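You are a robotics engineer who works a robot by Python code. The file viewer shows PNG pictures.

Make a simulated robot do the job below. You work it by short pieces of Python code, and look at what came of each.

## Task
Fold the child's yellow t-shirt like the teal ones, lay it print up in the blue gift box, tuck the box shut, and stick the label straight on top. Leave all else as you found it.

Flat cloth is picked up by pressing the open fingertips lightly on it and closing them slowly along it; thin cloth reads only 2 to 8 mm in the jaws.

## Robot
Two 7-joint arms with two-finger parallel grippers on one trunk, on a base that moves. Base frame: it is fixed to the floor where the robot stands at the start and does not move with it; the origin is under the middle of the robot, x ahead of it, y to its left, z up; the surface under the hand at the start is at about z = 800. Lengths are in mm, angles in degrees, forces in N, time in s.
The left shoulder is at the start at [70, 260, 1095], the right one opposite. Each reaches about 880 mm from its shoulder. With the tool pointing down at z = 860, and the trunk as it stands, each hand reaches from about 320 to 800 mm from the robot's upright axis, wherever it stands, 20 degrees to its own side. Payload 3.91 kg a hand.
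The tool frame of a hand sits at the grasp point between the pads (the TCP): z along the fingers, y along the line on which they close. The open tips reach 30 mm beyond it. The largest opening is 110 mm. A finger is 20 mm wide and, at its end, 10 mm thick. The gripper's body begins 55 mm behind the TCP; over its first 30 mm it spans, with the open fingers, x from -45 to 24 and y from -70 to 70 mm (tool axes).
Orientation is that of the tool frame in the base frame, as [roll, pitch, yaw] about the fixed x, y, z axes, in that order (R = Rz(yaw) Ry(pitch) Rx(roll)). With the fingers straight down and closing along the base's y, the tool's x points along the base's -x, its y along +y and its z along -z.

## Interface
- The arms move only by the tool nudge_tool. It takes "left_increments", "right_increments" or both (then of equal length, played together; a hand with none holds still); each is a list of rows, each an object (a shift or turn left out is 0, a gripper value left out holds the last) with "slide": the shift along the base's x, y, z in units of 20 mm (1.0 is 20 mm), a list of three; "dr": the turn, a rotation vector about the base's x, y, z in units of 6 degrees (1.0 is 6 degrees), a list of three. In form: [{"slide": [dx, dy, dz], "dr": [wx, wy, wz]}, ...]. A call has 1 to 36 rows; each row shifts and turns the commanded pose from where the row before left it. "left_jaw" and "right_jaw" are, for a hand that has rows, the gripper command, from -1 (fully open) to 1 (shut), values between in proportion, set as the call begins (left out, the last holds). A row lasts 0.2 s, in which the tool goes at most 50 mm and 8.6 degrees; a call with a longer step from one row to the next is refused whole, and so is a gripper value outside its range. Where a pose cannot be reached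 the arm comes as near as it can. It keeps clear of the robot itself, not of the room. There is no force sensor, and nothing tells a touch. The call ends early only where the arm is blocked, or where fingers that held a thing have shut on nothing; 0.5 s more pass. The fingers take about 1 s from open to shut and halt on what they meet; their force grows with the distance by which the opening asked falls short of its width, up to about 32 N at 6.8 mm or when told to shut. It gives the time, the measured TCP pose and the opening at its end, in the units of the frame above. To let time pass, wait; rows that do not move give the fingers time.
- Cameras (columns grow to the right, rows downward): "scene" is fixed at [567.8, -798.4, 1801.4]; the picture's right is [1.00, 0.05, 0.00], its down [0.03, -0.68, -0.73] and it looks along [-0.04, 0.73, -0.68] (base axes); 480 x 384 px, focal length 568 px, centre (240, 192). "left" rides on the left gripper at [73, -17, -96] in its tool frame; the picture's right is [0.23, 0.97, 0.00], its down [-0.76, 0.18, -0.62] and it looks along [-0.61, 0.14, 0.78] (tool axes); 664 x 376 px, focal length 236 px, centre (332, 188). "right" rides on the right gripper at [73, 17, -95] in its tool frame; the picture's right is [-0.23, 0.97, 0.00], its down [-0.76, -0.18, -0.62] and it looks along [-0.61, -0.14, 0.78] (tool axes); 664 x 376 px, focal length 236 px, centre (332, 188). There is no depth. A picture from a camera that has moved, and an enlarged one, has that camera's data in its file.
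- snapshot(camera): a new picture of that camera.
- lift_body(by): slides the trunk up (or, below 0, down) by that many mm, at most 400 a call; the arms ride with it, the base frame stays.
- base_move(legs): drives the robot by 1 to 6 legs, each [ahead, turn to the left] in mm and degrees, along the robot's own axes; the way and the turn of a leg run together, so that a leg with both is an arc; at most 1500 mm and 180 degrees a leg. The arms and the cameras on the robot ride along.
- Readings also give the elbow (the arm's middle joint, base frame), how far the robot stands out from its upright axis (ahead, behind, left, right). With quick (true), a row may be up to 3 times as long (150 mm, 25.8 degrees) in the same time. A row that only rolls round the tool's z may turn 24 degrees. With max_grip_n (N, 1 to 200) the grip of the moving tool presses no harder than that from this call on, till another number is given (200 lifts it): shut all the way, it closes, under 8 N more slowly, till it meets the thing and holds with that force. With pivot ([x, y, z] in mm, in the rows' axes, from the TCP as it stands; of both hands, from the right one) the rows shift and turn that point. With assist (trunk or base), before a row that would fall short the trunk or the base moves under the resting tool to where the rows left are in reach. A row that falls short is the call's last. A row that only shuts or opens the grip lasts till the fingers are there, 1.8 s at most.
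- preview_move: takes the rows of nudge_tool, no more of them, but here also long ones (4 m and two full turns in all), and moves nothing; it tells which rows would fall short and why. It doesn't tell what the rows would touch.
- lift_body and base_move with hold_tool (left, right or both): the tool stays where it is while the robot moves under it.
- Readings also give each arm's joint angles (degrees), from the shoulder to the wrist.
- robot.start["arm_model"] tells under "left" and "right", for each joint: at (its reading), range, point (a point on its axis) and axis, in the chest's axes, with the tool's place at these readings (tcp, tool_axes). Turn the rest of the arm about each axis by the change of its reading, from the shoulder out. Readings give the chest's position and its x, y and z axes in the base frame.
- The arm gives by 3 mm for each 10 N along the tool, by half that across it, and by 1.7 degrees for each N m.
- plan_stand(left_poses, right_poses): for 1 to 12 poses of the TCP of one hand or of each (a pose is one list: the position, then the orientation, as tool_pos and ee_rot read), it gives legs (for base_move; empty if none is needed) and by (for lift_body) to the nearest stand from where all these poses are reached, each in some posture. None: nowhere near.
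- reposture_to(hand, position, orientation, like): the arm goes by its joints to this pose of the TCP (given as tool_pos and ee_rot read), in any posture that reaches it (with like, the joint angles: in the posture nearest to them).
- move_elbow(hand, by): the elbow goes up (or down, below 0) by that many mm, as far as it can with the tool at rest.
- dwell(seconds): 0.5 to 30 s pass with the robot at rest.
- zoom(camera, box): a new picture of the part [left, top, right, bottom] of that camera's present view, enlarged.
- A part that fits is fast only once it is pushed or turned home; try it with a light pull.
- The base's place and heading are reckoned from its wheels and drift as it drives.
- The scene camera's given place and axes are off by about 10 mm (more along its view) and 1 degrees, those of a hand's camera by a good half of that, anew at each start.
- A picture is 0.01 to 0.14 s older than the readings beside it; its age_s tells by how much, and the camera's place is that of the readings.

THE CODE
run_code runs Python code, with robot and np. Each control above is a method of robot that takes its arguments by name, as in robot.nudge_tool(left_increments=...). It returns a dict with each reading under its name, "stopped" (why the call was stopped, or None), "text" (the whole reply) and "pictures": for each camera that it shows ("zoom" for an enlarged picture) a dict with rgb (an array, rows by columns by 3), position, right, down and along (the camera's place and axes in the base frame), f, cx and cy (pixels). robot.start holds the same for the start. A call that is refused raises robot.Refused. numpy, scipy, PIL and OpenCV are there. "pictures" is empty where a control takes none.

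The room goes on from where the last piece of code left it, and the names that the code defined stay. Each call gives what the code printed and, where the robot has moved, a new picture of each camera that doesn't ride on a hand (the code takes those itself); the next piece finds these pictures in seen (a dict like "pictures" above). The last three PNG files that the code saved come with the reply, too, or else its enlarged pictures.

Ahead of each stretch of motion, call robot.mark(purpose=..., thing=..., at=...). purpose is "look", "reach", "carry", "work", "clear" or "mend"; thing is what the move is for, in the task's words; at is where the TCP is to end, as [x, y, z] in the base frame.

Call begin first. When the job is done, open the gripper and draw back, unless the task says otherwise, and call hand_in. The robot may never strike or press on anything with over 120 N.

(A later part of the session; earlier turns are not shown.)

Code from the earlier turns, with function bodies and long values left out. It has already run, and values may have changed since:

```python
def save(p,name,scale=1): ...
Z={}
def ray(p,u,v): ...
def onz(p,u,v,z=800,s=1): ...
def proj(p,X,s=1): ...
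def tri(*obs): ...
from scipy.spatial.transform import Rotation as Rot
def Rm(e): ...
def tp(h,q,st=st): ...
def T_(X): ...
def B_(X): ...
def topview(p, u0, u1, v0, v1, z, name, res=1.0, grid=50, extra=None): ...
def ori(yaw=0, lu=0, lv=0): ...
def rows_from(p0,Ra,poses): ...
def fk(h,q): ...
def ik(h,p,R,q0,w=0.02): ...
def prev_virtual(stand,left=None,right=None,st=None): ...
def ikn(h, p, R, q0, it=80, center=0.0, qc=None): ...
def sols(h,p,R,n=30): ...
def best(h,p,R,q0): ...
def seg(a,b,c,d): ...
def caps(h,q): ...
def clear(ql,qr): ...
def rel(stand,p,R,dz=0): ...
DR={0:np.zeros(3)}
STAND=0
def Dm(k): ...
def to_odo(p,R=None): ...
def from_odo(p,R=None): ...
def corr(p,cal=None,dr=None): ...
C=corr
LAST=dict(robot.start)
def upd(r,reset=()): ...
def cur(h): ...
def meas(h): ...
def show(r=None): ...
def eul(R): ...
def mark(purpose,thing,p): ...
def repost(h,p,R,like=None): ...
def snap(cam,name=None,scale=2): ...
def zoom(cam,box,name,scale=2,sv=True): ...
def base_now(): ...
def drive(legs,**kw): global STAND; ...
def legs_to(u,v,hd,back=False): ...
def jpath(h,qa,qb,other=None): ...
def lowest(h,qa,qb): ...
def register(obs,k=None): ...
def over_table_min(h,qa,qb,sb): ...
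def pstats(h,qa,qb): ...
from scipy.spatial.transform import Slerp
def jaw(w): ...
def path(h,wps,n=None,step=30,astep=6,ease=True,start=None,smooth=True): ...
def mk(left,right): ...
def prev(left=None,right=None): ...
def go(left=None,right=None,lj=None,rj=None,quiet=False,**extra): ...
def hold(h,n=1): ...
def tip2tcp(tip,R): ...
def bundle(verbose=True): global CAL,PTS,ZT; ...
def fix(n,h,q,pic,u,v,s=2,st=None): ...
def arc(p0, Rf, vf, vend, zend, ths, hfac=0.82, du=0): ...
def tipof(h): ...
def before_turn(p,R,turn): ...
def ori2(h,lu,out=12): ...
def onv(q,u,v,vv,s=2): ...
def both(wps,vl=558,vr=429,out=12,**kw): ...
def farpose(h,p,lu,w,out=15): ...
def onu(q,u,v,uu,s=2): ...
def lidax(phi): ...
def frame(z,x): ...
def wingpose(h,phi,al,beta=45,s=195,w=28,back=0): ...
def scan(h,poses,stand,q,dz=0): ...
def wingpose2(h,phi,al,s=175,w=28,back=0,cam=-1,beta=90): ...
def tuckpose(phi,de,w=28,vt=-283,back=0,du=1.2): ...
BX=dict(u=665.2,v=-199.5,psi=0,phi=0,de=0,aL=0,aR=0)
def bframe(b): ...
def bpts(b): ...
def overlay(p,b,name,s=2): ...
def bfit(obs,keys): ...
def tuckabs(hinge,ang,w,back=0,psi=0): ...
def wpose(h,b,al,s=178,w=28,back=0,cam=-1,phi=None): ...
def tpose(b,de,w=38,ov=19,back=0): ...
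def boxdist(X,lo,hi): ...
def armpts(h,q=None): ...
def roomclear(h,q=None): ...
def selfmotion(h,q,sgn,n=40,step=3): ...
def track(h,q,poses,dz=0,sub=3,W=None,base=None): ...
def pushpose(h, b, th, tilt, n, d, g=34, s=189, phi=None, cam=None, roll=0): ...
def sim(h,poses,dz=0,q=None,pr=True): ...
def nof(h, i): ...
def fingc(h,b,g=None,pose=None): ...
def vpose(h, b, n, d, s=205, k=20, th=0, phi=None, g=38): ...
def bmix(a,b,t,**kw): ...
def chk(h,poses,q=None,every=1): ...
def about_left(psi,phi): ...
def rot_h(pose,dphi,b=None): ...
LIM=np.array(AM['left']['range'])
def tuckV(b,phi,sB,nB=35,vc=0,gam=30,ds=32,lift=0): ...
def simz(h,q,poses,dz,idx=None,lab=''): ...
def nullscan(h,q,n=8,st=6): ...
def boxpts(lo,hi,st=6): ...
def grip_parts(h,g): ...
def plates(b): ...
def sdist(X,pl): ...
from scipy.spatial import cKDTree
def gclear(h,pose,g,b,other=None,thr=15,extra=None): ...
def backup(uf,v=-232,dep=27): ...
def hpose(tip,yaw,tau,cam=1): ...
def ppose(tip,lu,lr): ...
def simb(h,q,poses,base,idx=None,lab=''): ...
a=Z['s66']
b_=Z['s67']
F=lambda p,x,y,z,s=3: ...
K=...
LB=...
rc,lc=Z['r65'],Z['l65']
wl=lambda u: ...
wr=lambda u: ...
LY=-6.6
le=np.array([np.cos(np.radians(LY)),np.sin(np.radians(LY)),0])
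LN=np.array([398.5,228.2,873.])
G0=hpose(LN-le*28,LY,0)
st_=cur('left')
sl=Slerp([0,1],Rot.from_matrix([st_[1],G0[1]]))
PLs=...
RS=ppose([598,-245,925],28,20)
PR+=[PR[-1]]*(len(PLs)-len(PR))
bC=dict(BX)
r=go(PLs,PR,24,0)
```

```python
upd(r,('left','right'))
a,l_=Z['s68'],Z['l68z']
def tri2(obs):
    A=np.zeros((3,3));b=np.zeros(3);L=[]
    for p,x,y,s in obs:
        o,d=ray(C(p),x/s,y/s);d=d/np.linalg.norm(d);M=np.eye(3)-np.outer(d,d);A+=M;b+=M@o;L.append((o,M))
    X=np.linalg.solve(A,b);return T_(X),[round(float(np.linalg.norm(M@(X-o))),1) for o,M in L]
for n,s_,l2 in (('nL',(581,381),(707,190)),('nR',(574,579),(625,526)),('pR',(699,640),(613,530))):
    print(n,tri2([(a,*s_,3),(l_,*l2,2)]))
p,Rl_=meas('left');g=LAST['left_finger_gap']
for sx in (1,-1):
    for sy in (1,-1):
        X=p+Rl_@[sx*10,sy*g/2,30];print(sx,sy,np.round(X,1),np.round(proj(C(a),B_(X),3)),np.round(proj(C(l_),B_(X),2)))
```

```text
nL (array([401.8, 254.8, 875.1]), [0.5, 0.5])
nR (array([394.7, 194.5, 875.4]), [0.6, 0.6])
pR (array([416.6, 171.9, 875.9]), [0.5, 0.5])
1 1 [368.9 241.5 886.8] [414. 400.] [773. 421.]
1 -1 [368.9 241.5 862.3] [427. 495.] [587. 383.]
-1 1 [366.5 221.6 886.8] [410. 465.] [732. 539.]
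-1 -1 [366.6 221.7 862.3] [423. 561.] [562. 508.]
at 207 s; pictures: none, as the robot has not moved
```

```python
p,Rl_=cur('left');tip0=p+Rl_[:,2]*30
TG=tip0+le*47.5+[-0.2,-1.7,0.7]
PLs=path('left',[hpose(TG,LY,0)],n=4)
r=go(PLs,None)
mark('work','label',PLs[-1][0])
r=go(hold('left',1),None,0,None,max_grip_n=20)
zoom('scene',[150,125,260,210],'s69',3);zoom('left',[230,60,430,230],'l69z',2)
```

```text
left at [385.7 228.3 875.3] err [0.8 0.5 0. ] ang 0.3 gap 24.5 q [36, 68, -81, 106, 47, -18, -29]
right at [ 582.6 -255.5  951.6] err [ 0.1  0.5 -0.2] ang 0.0 gap 0.0 q [103, 3, -122, 50, -38, 19, -32]
base [-192.6 -211.2] 0.1 chest z 1134.2 t 207.8
left at [385.6 227.8 875.1] err [ 0.7 -0.  -0.2] ang 0.3 gap 0.4 q [36, 68, -81, 106, 47, -18, -29]
right at [ 582.6 -255.7  951.7] err [ 0.1  0.3 -0.1] ang 0.0 gap 0.0 q [103, 3, -122, 50, -38, 19, -32]
base [-192.6 -211.2] 0.0 chest z 1134.3 t 213.0
at 213 s; pictures: scene, s69.png, l69z.png
```

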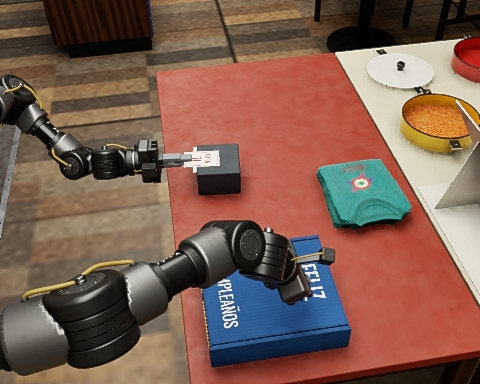

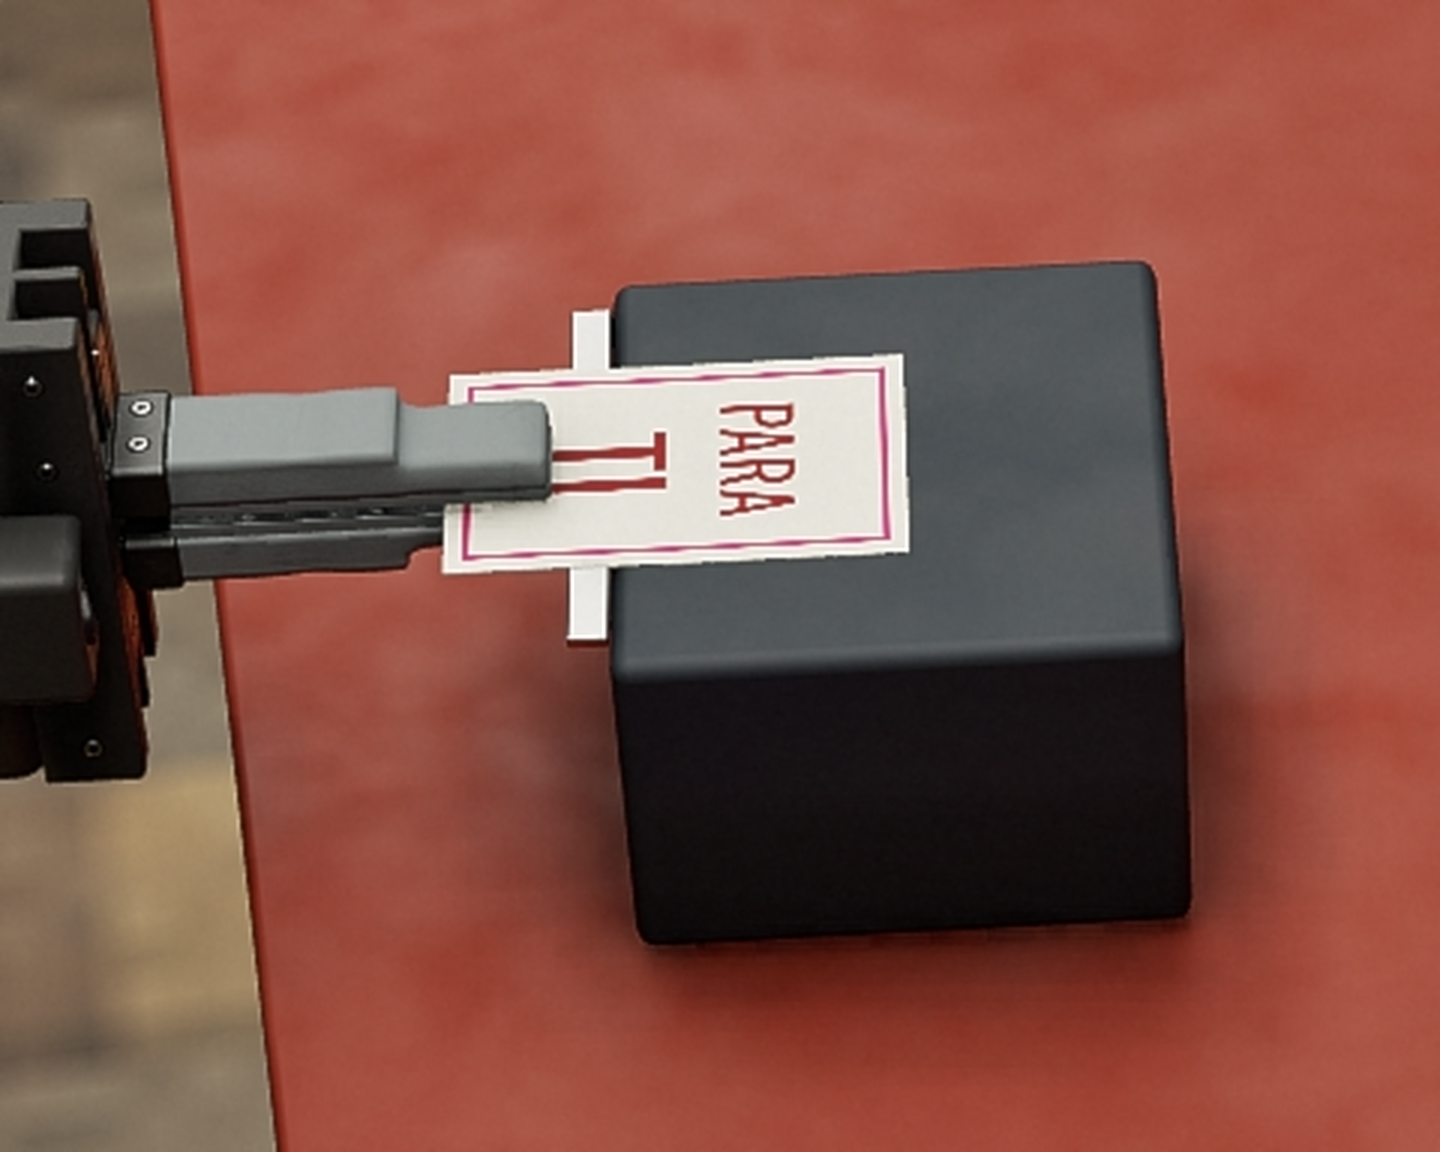

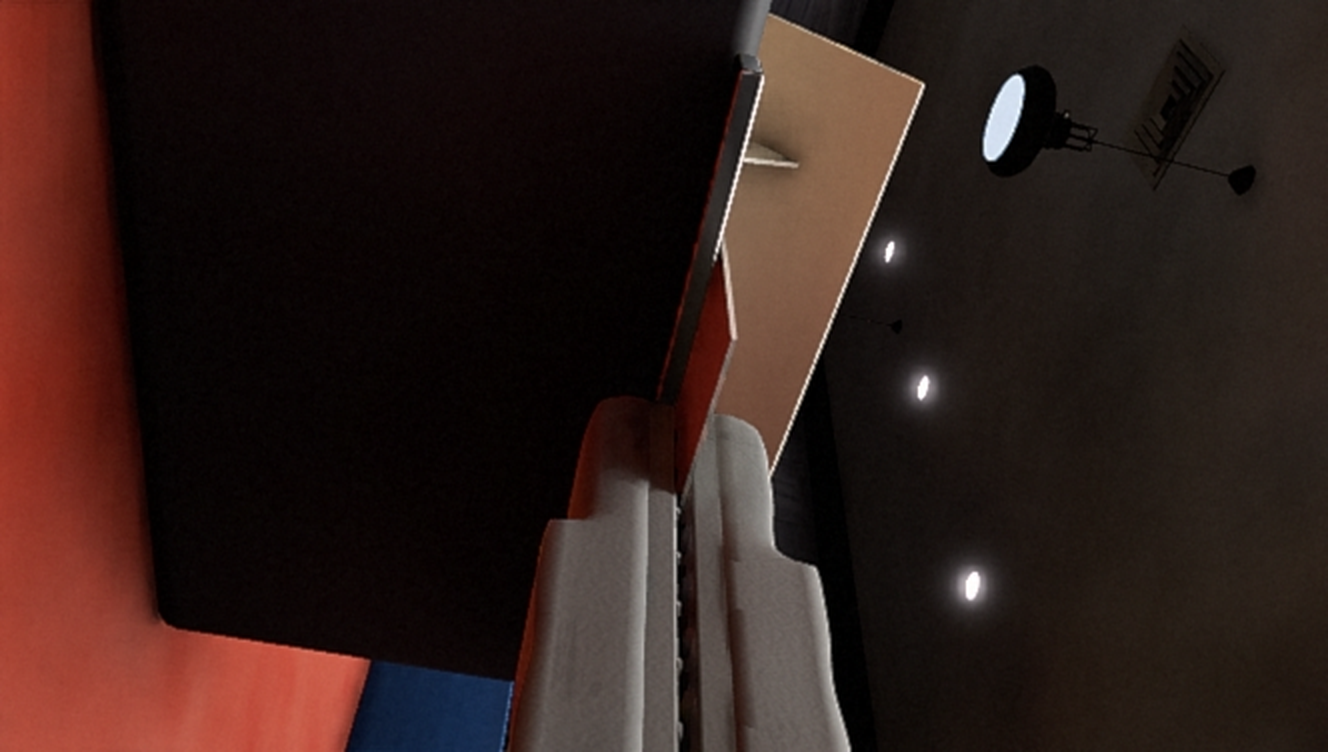

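```python
FE=TG+le*70
def peel(tau,up=0): 
    t=np.radians(tau);return hpose(FE-le*70*np.cos(t)+[0,0,70*np.sin(t)+up],LY,tau)
PLs=[peel(3),peel(8),peel(14),peel(20,1),peel(24,5),peel(26,12)]
mark('carry','label',hpose([503,-200,895],0,27)[0])
if prev(PLs,None):
    r=go(PLs,None)
    zoom('scene',[150,115,260,200],'s70',3);zoom('left',[200,20,460,230],'l70z',2)
```

```text
preview: every row is in reach
left at [395.7 226.5 930.6] err [ 0.7 -0.2 -0.5] ang 0.4 gap 0.4 q [59, 77, -73, 116, -15, -33, 2]
right at [ 582.4 -255.4  951.8] err [-0.1  0.5  0. ] ang 0.0 gap 0.0 q [103, 3, -122, 50, -38, 19, -32]
base [-192.6 -211.2] 0.1 chest z 1134.2 t 214.7
at 215 s; pictures: scene, s70.png, l70z.png
```

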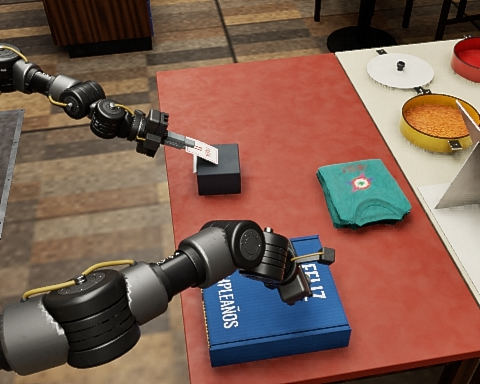

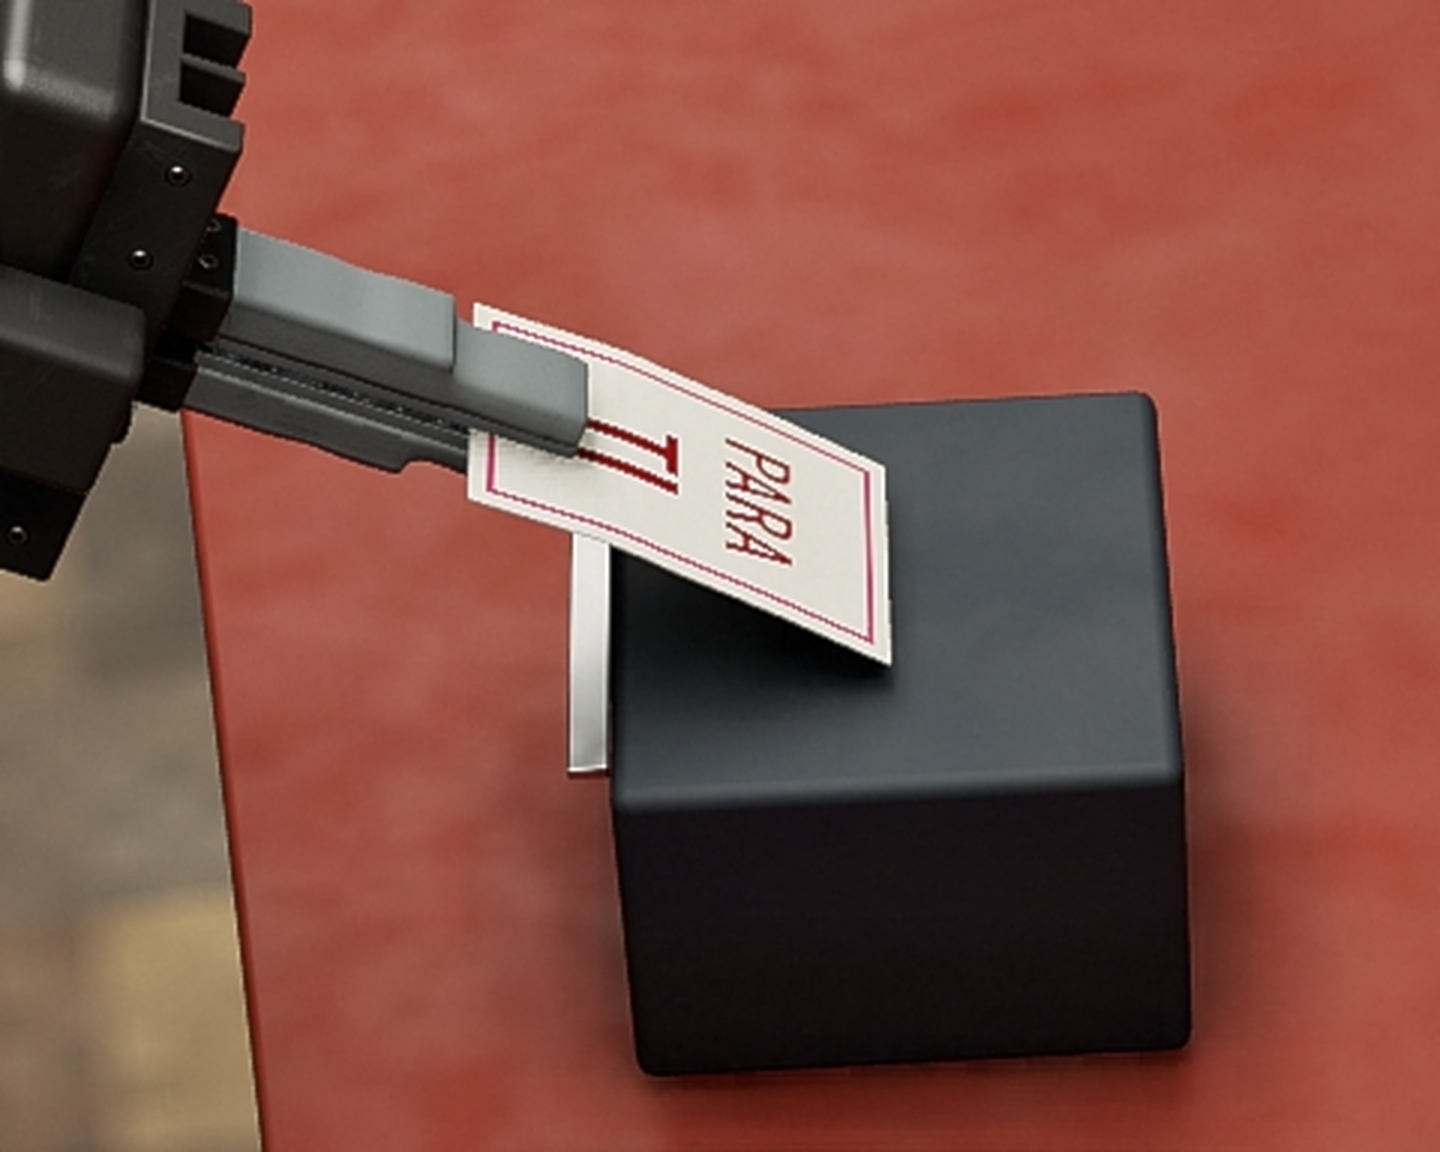

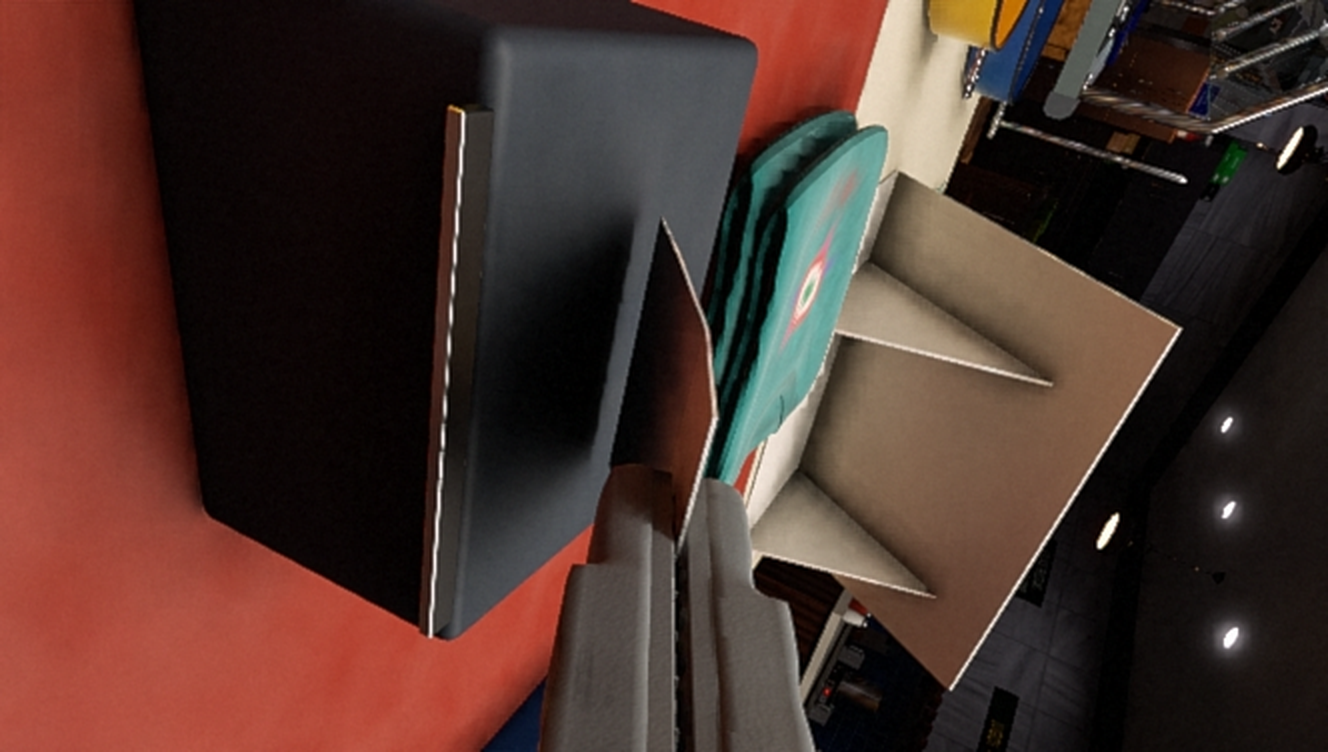

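```python
a,l_=Z['s70'],Z['l70z'];p,Rl_=meas('left')
for n,s_,l2 in (('fL',(885,466),(663,219)),('nL',(474,302),(716,418)),('j1',(632,352),(708,328))):
    X,e=tri2([(a,*s_,3),(l_,*l2,2)]);print(n,np.round(X,1),e,'tool',np.round((X-p)@Rl_,1))
# the left long edge lies at tool x=+30: cut the left camera's rays with that plane
for l2 in ((716,418),(708,328),(663,219)):
    o_,d_=ray(C(l_),l2[0]/2,l2[1]/2);o_=(T_(o_)-p)@Rl_;d_=(T_(ray(C(l_),l2[0]/2,l2[1]/2)[0]+d_)-p)@Rl_-o_;print(np.round(o_+d_*(30-o_[0])/d_[0],1))
LC=np.array([532.5,-200.6,865.5]);PSI=-0.5;lu=np.array([np.cos(np.radians(PSI)),np.sin(np.radians(PSI)),0])
H1=hpose(LC+lu*(45-50-3)+[0,1,62],PSI,35)
st_=cur('left')
PLs=path('left',[hpose([440,190,955],-6,29),hpose([490,20,965],-3,33),hpose([520,-165,948],PSI,35),H1],step=36)
qs=simb('left',LAST['left_joint angles'],PLs+[hpose(LC+lu*(45-66)+[0,0,17],PSI,35),hpose(LC+lu*(-60)+[0,0,55],PSI,35)],base_now(),list(range(1,len(PLs),3))+[len(PLs)-1,len(PLs),len(PLs)+1])
print(gclear('left',H1,0,bC,('right',cur('right'),0),thr=40),round(clear(qs[len(PLs)-1],LAST['right_joint angles'])));prev(PLs,None)
for lu_,lr_ in ((28,20),(28,8),(22,8),(30,0)):
    P_=ppose(LC+lu*30,lu_,lr_);qq=simb('right',LAST['right_joint angles'],[P_],base_now())[0]
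    print(gclear('right',P_,0,bC,('left',hpose(LC+lu*(45-66)+[0,0,17],PSI,35),14),thr=30),round(clear(qs[len(PLs)],qq)))
```

```text
fL [487.5 244.9 881. ] [1.0, 1.0] tool [ 28.1  -5.9 102. ]
nL [410.6 253.8 926.5] [0.9, 0.9] tool [28.8  1.4 12.5]
j1 [439.9 250.1 912.7] [1.0, 1.0] tool [28.2  1.8 45.1]
[30.   0.   8.8]
[30.   0.1 38.7]
[30.  -7.2 92.4]
 l 1 [413, 194, 969] [69, 72, -70, 117, -35, -36, 15] mar 26 e0 el [16, 399, 1092] {'table': 153, 'disp': 83, 'box': 259}
 l 4 [445, 101, 979] [77, 55, -71, 116, -55, -47, 34] mar 28 e0 el [113, 342, 1090] {'table': 165, 'disp': 96, 'box': 183}
 l 7 [472, -15, 981] [83, 34, -75, 107, -74, -54, 55] mar 9 e0 el [206, 235, 1103] {'table': 169, 'disp': 164, 'box': 113}
 l 10 [490, -123, 972] [85, 16, -78, 93, -80, -57, 64] mar 4 e0 el [248, 123, 1108] {'table': 161, 'disp': 210, 'box': 93}
 l 13 [500, -199, 945] [84, 5, -81, 80, -73, -59, 60] mar 11 e0 el [254, 50, 1098] {'table': 134, 'disp': 215, 'box': 66}
 l 13 [500, -199, 945] [84, 5, -81, 80, -73, -59, 60] mar 11 e0 el [254, 50, 1098] {'table': 134, 'disp': 215, 'box': 66}
 l 14 [487, -200, 900] [80, 5, -85, 82, -68, -62, 60] mar 15 e0 el [251, 54, 1072] {'table': 89, 'disp': 194, 'box': 21}
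 l 15 [448, -200, 938] [80, 3, -77, 89, -95, -65, 81] mar -10 e0 el [252, 36, 1077] {'table': 127, 'disp': 205, 'box': 59}
['f+/other 30', 'f-/other 46', 'body/other 1', 'wrist/other 53'] 31
preview: every row is in reach
 r 0 [549, -211, 890] [98, 1, -120, 56, -37, 9, -28] mar 23 e0 el [255, -448, 1174] {'table': 98, 'disp': 339, 'box': 30}
['f+/lid -1', 'f+/other 14', 'f-/lid -1', 'f-/other 12', 'body/lid 27', 'body/other 1', 'wrist/other 2'] -11
 r 0 [549, -205, 892] [100, -9, -125, 48, -47, 9, -24] mar 14 e0 el [246, -388, 1180] {'table': 102, 'disp': 320, 'box': 34}
['f+/lid -1', 'f+/other 12', 'f-/lid -1', 'f-/other 12', 'body/other 1', 'wrist/other 2'] -30
 r 0 [551, -205, 893] [98, -14, -130, 35, -49, 23, -27] mar 9 e0 el [239, -358, 1167] {'table': 107, 'disp': 321, 'box': 39}
['f+/lid -1', 'f+/other 17', 'f-/lid -1', 'f-/other 17', 'body/other 1', 'wrist/other 3'] -17
 r 0 [547, -201, 891] [99, -15, -129, 42, -53, 9, -22] mar 7 e0 el [235, -347, 1173] {'table': 102, 'disp': 307, 'box': 34}
['f+/lid -1', 'f+/other 10', 'f-/lid -1', 'f-/other 10', 'body/other 2', 'wrist/other 3'] -41
at 215 s; pictures: scene
```

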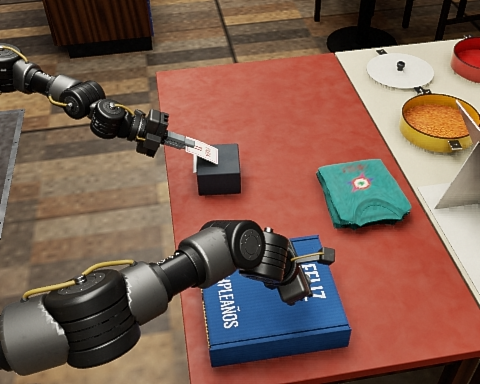

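```python
LP=hpose(LC+lu*(45-66)+[0,0,17],PSI,35);qLP=qs[len(PLs)]
def ppose2(tip,lu_,lr_,roll=0,g=0):
    p_,R_=ppose([0,0,0],lu_,lr_);R_=R_@Rot.from_euler('z',roll,degrees=True).as_matrix()
    c=np.array([R_@[sx*9,sy*(g/2+8),30] for sx in (1,-1) for sy in (1,-1)]);i=c[:,2].argmin()
    return np.array(tip,float)-c[i],R_
for lu_,lr_,ro in ((15,38,0),(22,38,0),(22,42,0),(28,40,0),(22,45,90),(22,45,-90),(15,52,90),(15,52,-90)):
    P_=ppose2(LC+lu*30,lu_,lr_,ro);ps=path('right',[P_],n=8);qq=simb('right',LAST['right_joint angles'],ps,base_now(),[7],lab=str((lu_,lr_,ro)))[-1]
    print('    ',gclear('right',P_,0,bC,('left',LP,14),thr=30),round(clear(qLP,qq)))
```

```text
(15, 38, 0) r 7 [564, -213, 895] [92, -1, -119, 33, -30, 41, -33] mar 21 e0 el [256, -436, 1131] {'table': 98, 'disp': 360, 'box': 30}
     ['f+/lid -1', 'f+/other 32', 'f-/lid 3', 'f-/other 31', 'body/lid 17', 'body/sideR 24', 'body/other 10', 'wrist/other 26'] 23
(22, 38, 0) r 7 [560, -213, 895] [93, 5, -115, 47, -27, 27, -34] mar 28 e0 el [258, -476, 1139] {'table': 96, 'disp': 360, 'box': 28}
     ['f+/lid -1', 'f+/other 28', 'f-/lid 3', 'f-/other 26', 'body/lid 12', 'body/sideR 20', 'body/other 1', 'wrist/other 15'] 19
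(22, 42, 0) r 7 [560, -215, 895] [91, 6, -114, 46, -24, 29, -36] mar 29 e0 el [257, -485, 1129] {'table': 92, 'disp': 365, 'box': 24}
     ['f+/lid -1', 'f+/other 30', 'f-/lid 3', 'f-/other 26', 'body/lid 5', 'body/sideR 14', 'body/other 2', 'wrist/other 25'] 20
(28, 40, 0) r 7 [557, -214, 895] [92, 9, -114, 55, -22, 19, -37] mar 32 e0 el [256, -502, 1135] {'table': 91, 'disp': 362, 'box': 23}
     ['f+/lid -1', 'f+/other 26', 'f-/lid 3', 'f-/other 21', 'body/lid 4', 'body/sideR 14', 'body/other 2', 'wrist/other 12'] 12
(22, 45, 90) r 7 [560, -216, 894] [83, 4, -82, 34, -50, 22, 24] mar 27 e0 el [255, -469, 1092] {'table': 89, 'disp': 368, 'box': 21}
     ['f+/lid -1', 'f+/other 19', 'f-/lid 1', 'f-/other 35', 'body/lid 21', 'body/other 3', 'cam/lid 24', 'cam/sideR 17', 'wrist/other 30'] 19
(22, 45, -90) r 7 [560, -216, 894] [96, 4, -139, 48, 7, 33, -100] mar 7 e0 el [257, -478, 1148] {'table': 89, 'disp': 368, 'box': 21}
     ['f+/lid 1', 'f+/other 35', 'f-/lid -1', 'f-/other 19', 'body/lid 7', 'body/sideR 27', 'body/other 21', 'cam/other 32', 'wrist/other 30'] 17
(15, 52, 90) r 7 [564, -219, 892] [84, -7, -107, 7, -38, 57, 37] mar 5 e0 el [247, -396, 1085] {'table': 83, 'disp': 376, 'box': 15}
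     ['f+/lid -1', 'f+/other 24', 'f-/lid -0', 'f-/other 41', 'body/lid 22', 'body/other 16', 'cam/lid 20', 'cam/sideR 11'] 23
(15, 52, -90) r 7 [564, -219, 892] [88, 3, -133, 34, 10, 48, -96] mar 13 e0 el [256, -469, 1103] {'table': 83, 'disp': 376, 'box': 15}
     ['f+/lid -0', 'f+/other 41', 'f-/lid -1', 'f-/other 24', 'body/lid 6', 'body/sideR 22', 'body/other 33'] 23
at 215 s; pictures: none, as the robot has not moved
```

```python
TL=cKDTree(np.vstack([LP[0]+a_@LP[1].T for a_ in grip_parts('left',14).values()]));GP=grip_parts('right',0);Pl=plates(bC);res_=[]
for lu_ in (12,18,24):
  for lr_ in (30,36,42,48):
    for ro in (0,-30,-60,-90):
        P_=ppose2(LC+lu*36+[0,-14,0],lu_,lr_,ro)
        X=P_[0]+np.vstack([GP[k] for k in ('body','cam','wrist')])@P_[1].T
        d1=TL.query(X)[0].min();d2=min(sdist(X,Pl[k]).min() for k in ('lid','sideR'))
        qq=track('right',LAST['right_joint angles'],path('right',[P_],n=8))[-1];m_=np.minimum(qq-LIM[:,0],LIM[:,1]-qq).min()
        res_.append((round(min(d1,d2)),lu_,lr_,ro,round(d1),round(d2),round(m_),round(qq[3]),round(clear(qLP,qq))))
for x in sorted(res_,reverse=True)[:14]: print(x)
```

```text
(24, 12, 42, -90, 30, 24, 8, 30, 32)
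(23, 12, 36, 0, 23, 23, 17, 20, 32)
(23, 12, 30, 0, 23, 33, 13, 17, 32)
(21, 24, 48, -60, 24, 21, 17, 45, 29)
(20, 12, 36, -90, 20, 32, 4, 31, 30)
(18, 18, 36, -90, 18, 25, 4, 44, 24)
(17, 24, 36, -90, 17, 17, 4, 53, 14)
(17, 18, 42, -90, 29, 17, 7, 42, 30)
(17, 12, 48, -60, 17, 18, 19, 36, 21)
(15, 12, 48, -90, 40, 15, 12, 26, 32)
(14, 18, 48, -60, 14, 21, 18, 45, 19)
(13, 24, 42, -60, 13, 27, 15, 49, 21)
(13, 12, 42, 0, 24, 13, 18, 20, 33)
(12, 12, 42, -30, 12, 15, 21, 31, 27)
at 215 s; pictures: none, as the robot has not moved
```

```python
RO=(24,48,-60)
RS=ppose2([588,-252,903],*RO)
PR=path('right',[RS],n=10);PR+=[PR[-1]]*(len(PLs)-len(PR))
for i in range(len(PLs)):
    c=gclear('right',PR[i],0,bC,('left',PLs[i],0),thr=20)
    if c: print(i,c)
print(max(np.degrees(Rot.from_matrix(a[1]@b[1].T).magnitude()) for a,b in zip([cur('right')]+PR,PR)))
if prev(PLs,PR):
    mark('carry','label',LP[0])
    r=go(PLs,PR)
    zoom('scene',[190,225,340,350],'s71',3);snap('left','l71',2);snap('right','r71',2)
```

```text
7.392739032904287
preview: every row is in reach
left at [ 500.3 -199.9  944. ] err [ 0.3 -0.6 -0.7] ang 0.4 gap 0.4 q [90, 3, -91, 80, -70, -53, 67]
right at [ 589.2 -271.7  928.6] err [0.1 0.1 0. ] ang 0.1 gap 0.0 q [94, 10, -129, 40, 0, 43, -82]
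base [-192.6 -211.2] 0.1 chest z 1134.5 t 218.0
at 218 s; pictures: scene, s71.png, l71.png, r71.png
```

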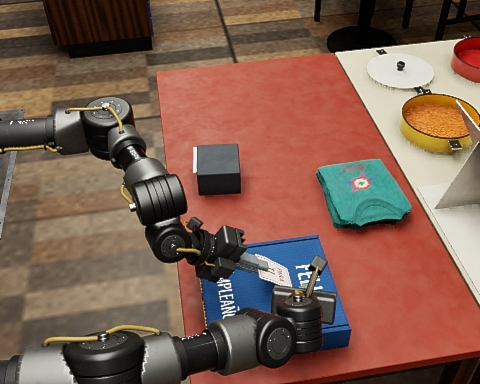

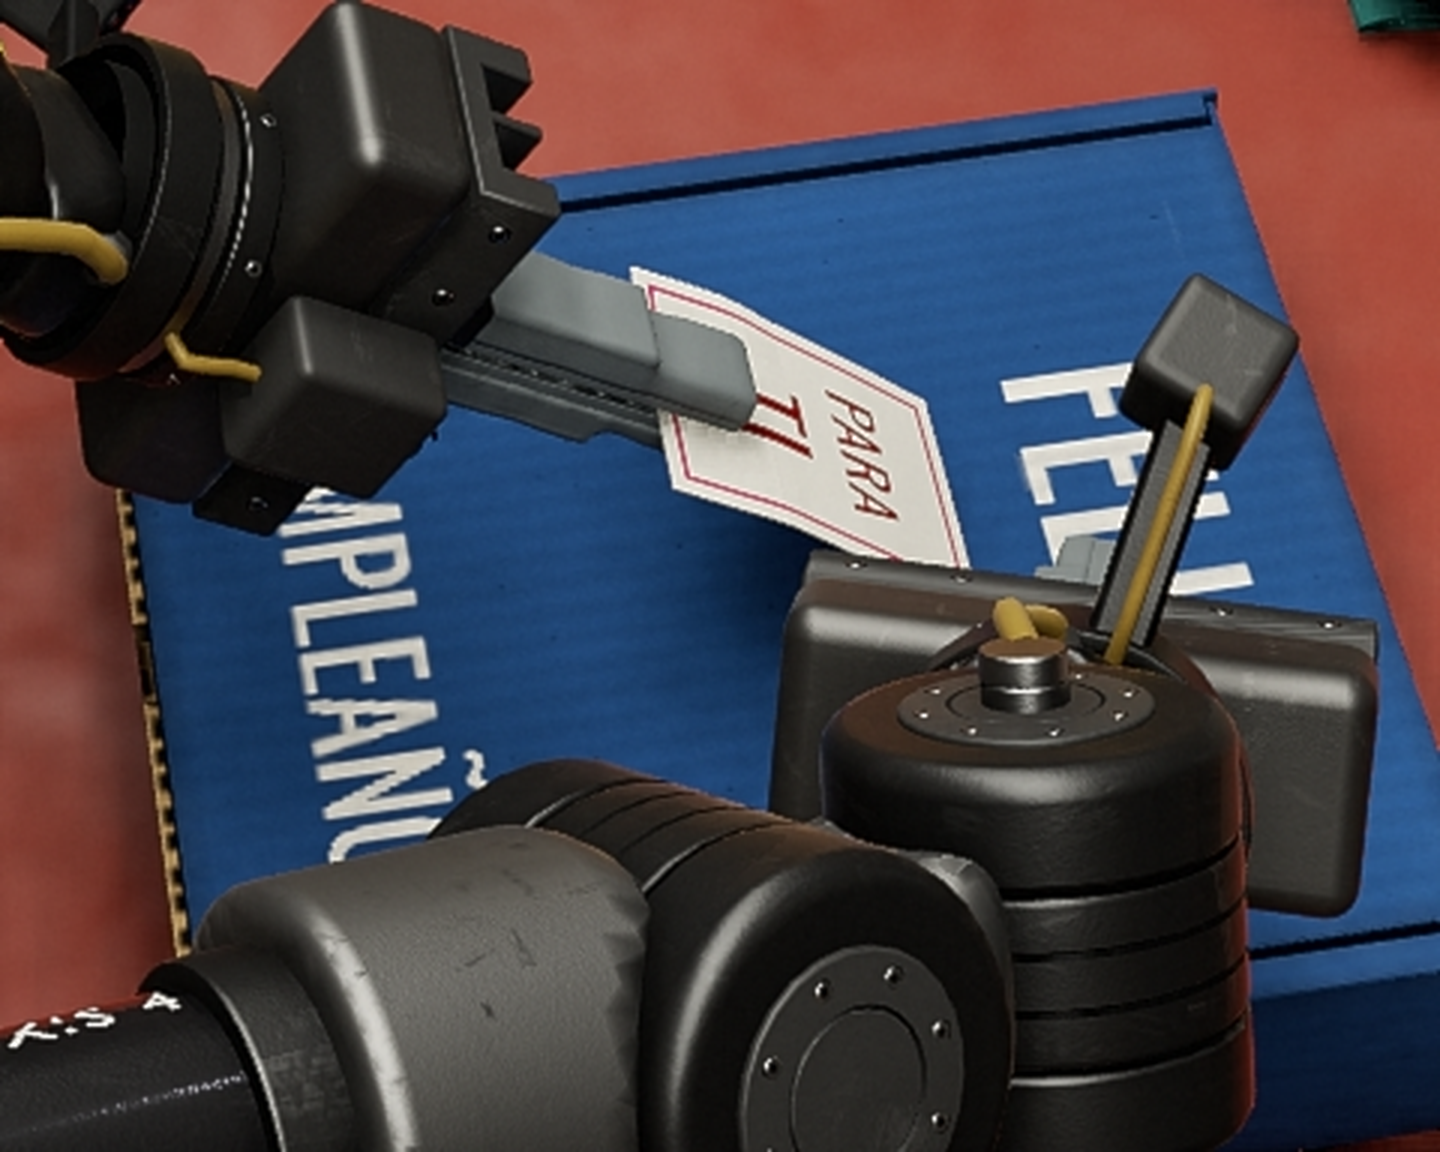

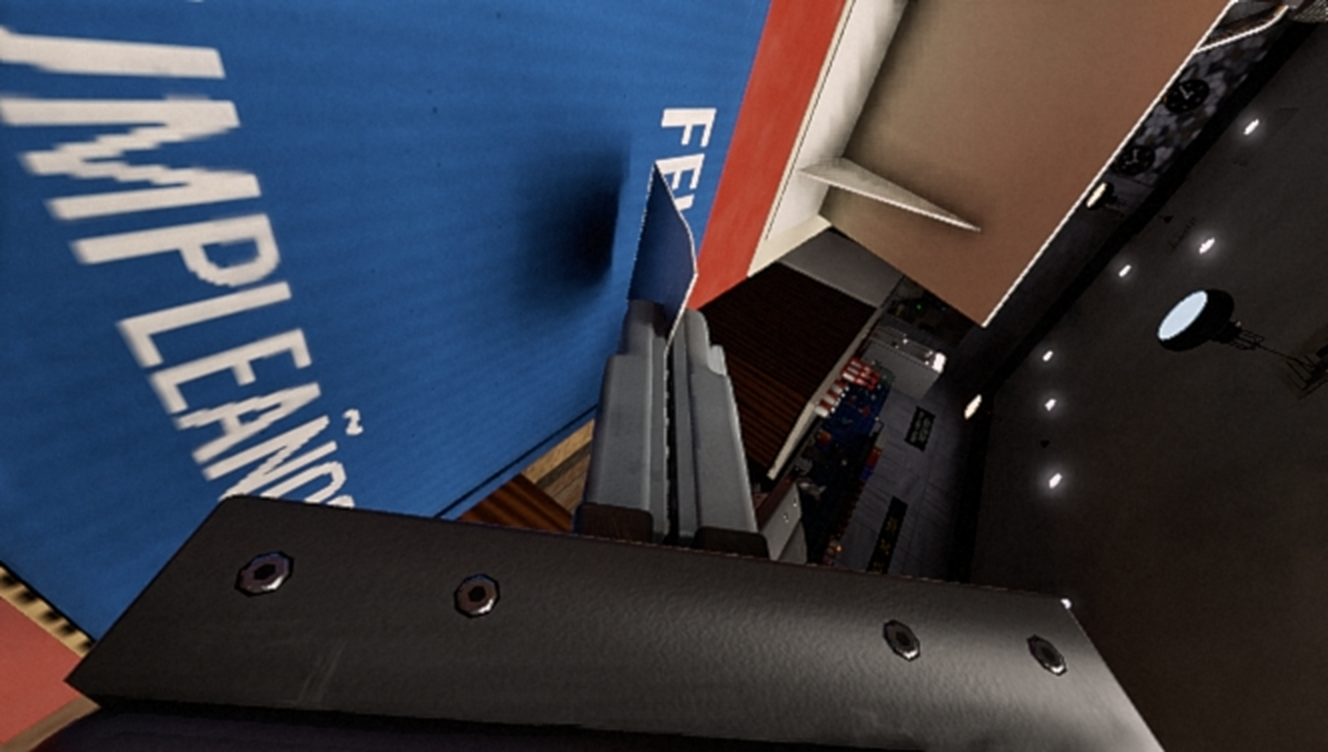

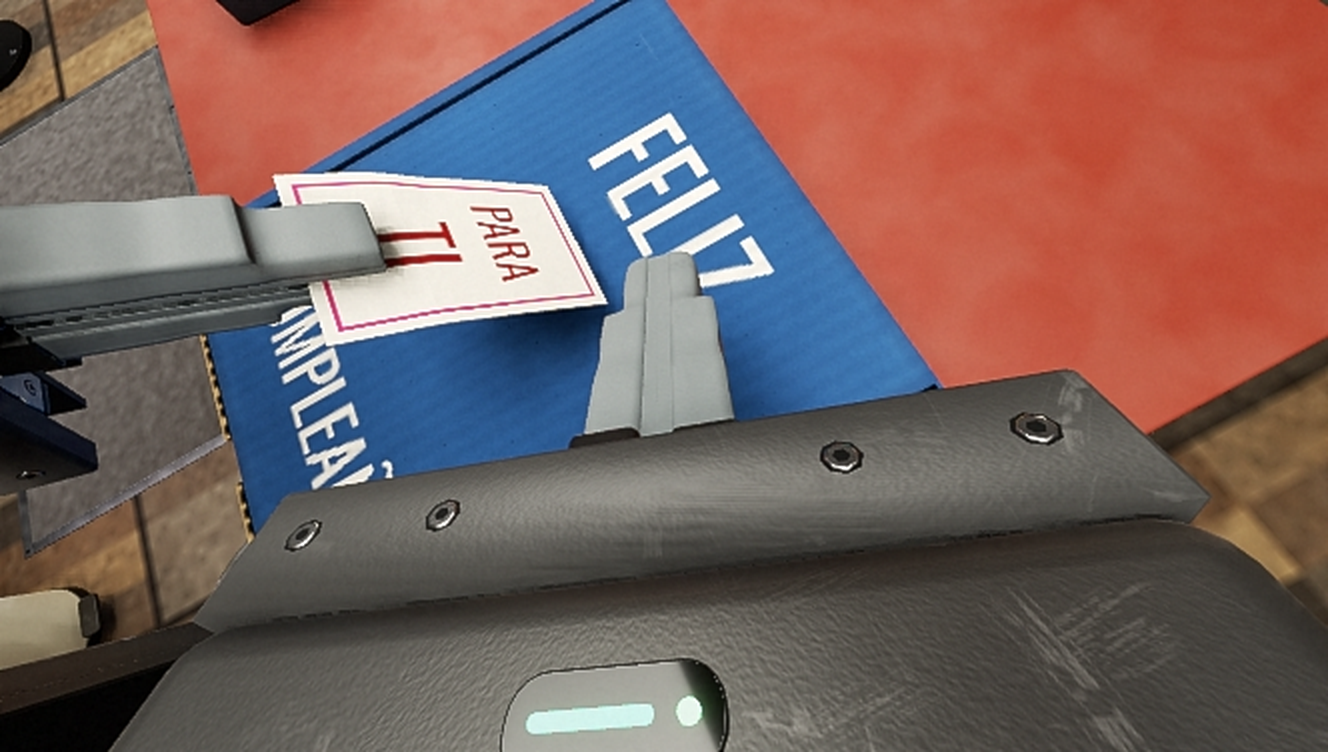

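```python
a,l_,c_=Z['s71'],Z['l71'],Z['r71']
for n,obs in dict(nL=[(a,629,268,3),(c_,273,175,2),(l_,696,276,2)],nR=[(a,671,488,3),(c_,327,345,2)],fL=[(a,926,398,3),(c_,547,185,2),(l_,657,161,2)],F=[(a,1001,380,3),(c_,587,160,2),(l_,665,108,2)]).items():
    print(n,*[np.round(x,1) for x in tri2(obs)], 'hand cams only',np.round(tri2(obs[1:])[0],1) if len(obs)>2 else '')
Fr=lambda x,y,z=865.5:F(c_,x,y,z,2)
print('right cam: F',np.round(Fr(587,160),1),'Ft',np.round(Fr(670,113),1),'Zt',np.round(Fr(774,272),1))
e1,e2=Fr(663,0),Fr(937,385);print('back edge',np.round(e1,1),np.round(e2,1),np.degrees(np.arctan2(e2[0]-e1[0],e1[1]-e2[1])))
e1,e2=Fr(340,168),Fr(625,0);print('left gap',np.round(e1,1),np.round(e2,1),np.degrees(np.arctan2(e2[1]-e1[1],e2[0]-e1[0])))
for z in (876,879,882):
    e1,e2=Fr(547,185,z),Fr(608,304,z);print(z,'far edge',np.round(e1,1),np.round(e2,1),round(np.linalg.norm(e1-e2),1),np.degrees(np.arctan2(e2[0]-e1[0],e1[1]-e2[1])))
for z in (937,939,941):
    e1,e2=Fr(273,175,z),Fr(327,345,z);print(z,'near edge',np.round(e1,1),np.round(e2,1),round(np.linalg.norm(e1-e2),1),np.degrees(np.arctan2(e2[0]-e1[0],e1[1]-e2[1])))
p,Rl_=meas('left');print('tip',p+Rl_[:,2]*30,'x',Rl_[:,0]);print('left cam F',np.round(F(l_,665,108,865.5,2),1))
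```

```text
nL [ 510.5 -170.1  940.4] [1.  2.1 1.2] hand cams only [ 511.1 -170.   940.7]
nR [ 508.2 -226.9  936.2] [1. 1.] hand cams only 
fL [ 578.  -170.7  881.6] [0.6 1.8 1.3] hand cams only [ 578.1 -170.5  881.9]
F [ 598.8 -157.3  867.3] [0.7 1.6 1.2] hand cams only [ 598.4 -157.1  867.6]
right cam: F [ 599.2 -153.6  865.5] Ft [ 642.2 -154.   865.5] Zt [ 641.7 -244.9  865.5]
back edge [669.5 -95.3 865.5] [ 667.9 -312.9  865.5] -0.41060911144798257
left gap [489.9 -83.6 865.5] [654.5 -83.1 865.5] 0.17473730292770037
876 far edge [ 578.5 -163.7  876. ] [ 577.6 -226.6  876. ] 62.9 -0.7537357948083551
879 far edge [ 578.7 -166.3  879. ] [ 577.9 -228.1  879. ] 61.8 -0.7537357948084423
882 far edge [ 578.9 -168.9  882. ] [ 578.1 -229.6  882. ] 60.7 -0.7537357948084249
937 near edge [ 508.7 -162.7  937. ] [ 508.4 -226.2  937. ] 63.5 -0.25093000043554686
939 near edge [ 510.1 -165.5  939. ] [ 509.9 -227.8  939. ] 62.3 -0.2509300004355879
941 near edge [ 511.6 -168.2  941. ] [ 511.4 -229.3  941. ] 61.1 -0.2509300004355774
tip [ 524.9 -199.9  926.8] x [0. 1. 0.]
left cam F [ 599.8 -158.3  865.5]
at 218 s; pictures: none, as the robot has not moved
```

```python
t0=cur('left')[0]+cur('left')[1][:,2]*30
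LY2=PSI+0.2
PLs=[hpose([t0[0]-0.4+du,t0[1]+0.5,z],LY2,35) for du,z in ((0,920),(0,912.5),(-5,906),(-10,899),(-13,891),(-14.2,885),(-14.4,884))]
RPt=np.array([568,-213,0.])
PR=[ppose2(x,*RO) for x in ([587,-250,902],[584,-245,900],[580,-237,897],[575,-227,893],[571,-219,887],[568.5,-214,880],[568,-213,873],[568,-213,867],[568,-213,863],[568,-213,861.5])]
PLs+=[PLs[-1]]*(len(PR)-len(PLs))
for i in range(len(PR)):
    c=gclear('right',PR[i],0,bC,('left',PLs[i],0),thr=12)
    if c: print(i,c)
if prev(PLs,PR):
    mark('work','label',PR[-1][0])
    r=go(PLs,PR)
    zoom('scene',[190,225,340,350],'s72',3);snap('left','l72',2);snap('right','r72',2)
```

```text
4 ['body/other 24']
5 ['body/other 20']
6 ['f+/lid 5', 'f-/lid 5', 'body/other 22']
7 ['f+/lid -1', 'f-/lid -1', 'body/other 25']
8 ['f+/lid -1', 'f-/lid -1', 'body/other 27']
9 ['f+/lid -1', 'f-/lid -1']
preview: every row is in reach
left at [ 486.2 -199.4  900.9] err [ 1.  -0.5 -0.3] ang 0.5 gap 0.4 q [86, 3, -95, 82, -68, -56, 69]
right at [ 570.  -232.9  890.7] err [ 0.9 -0.1  3.6] ang 0.6 gap 0.0 q [91, 8, -128, 45, 0, 36, -82]
base [-192.6 -211.2] 0.0 chest z 1132.9 t 220.4
at 220 s; pictures: scene, s72.png, l72.png, r72.png
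```

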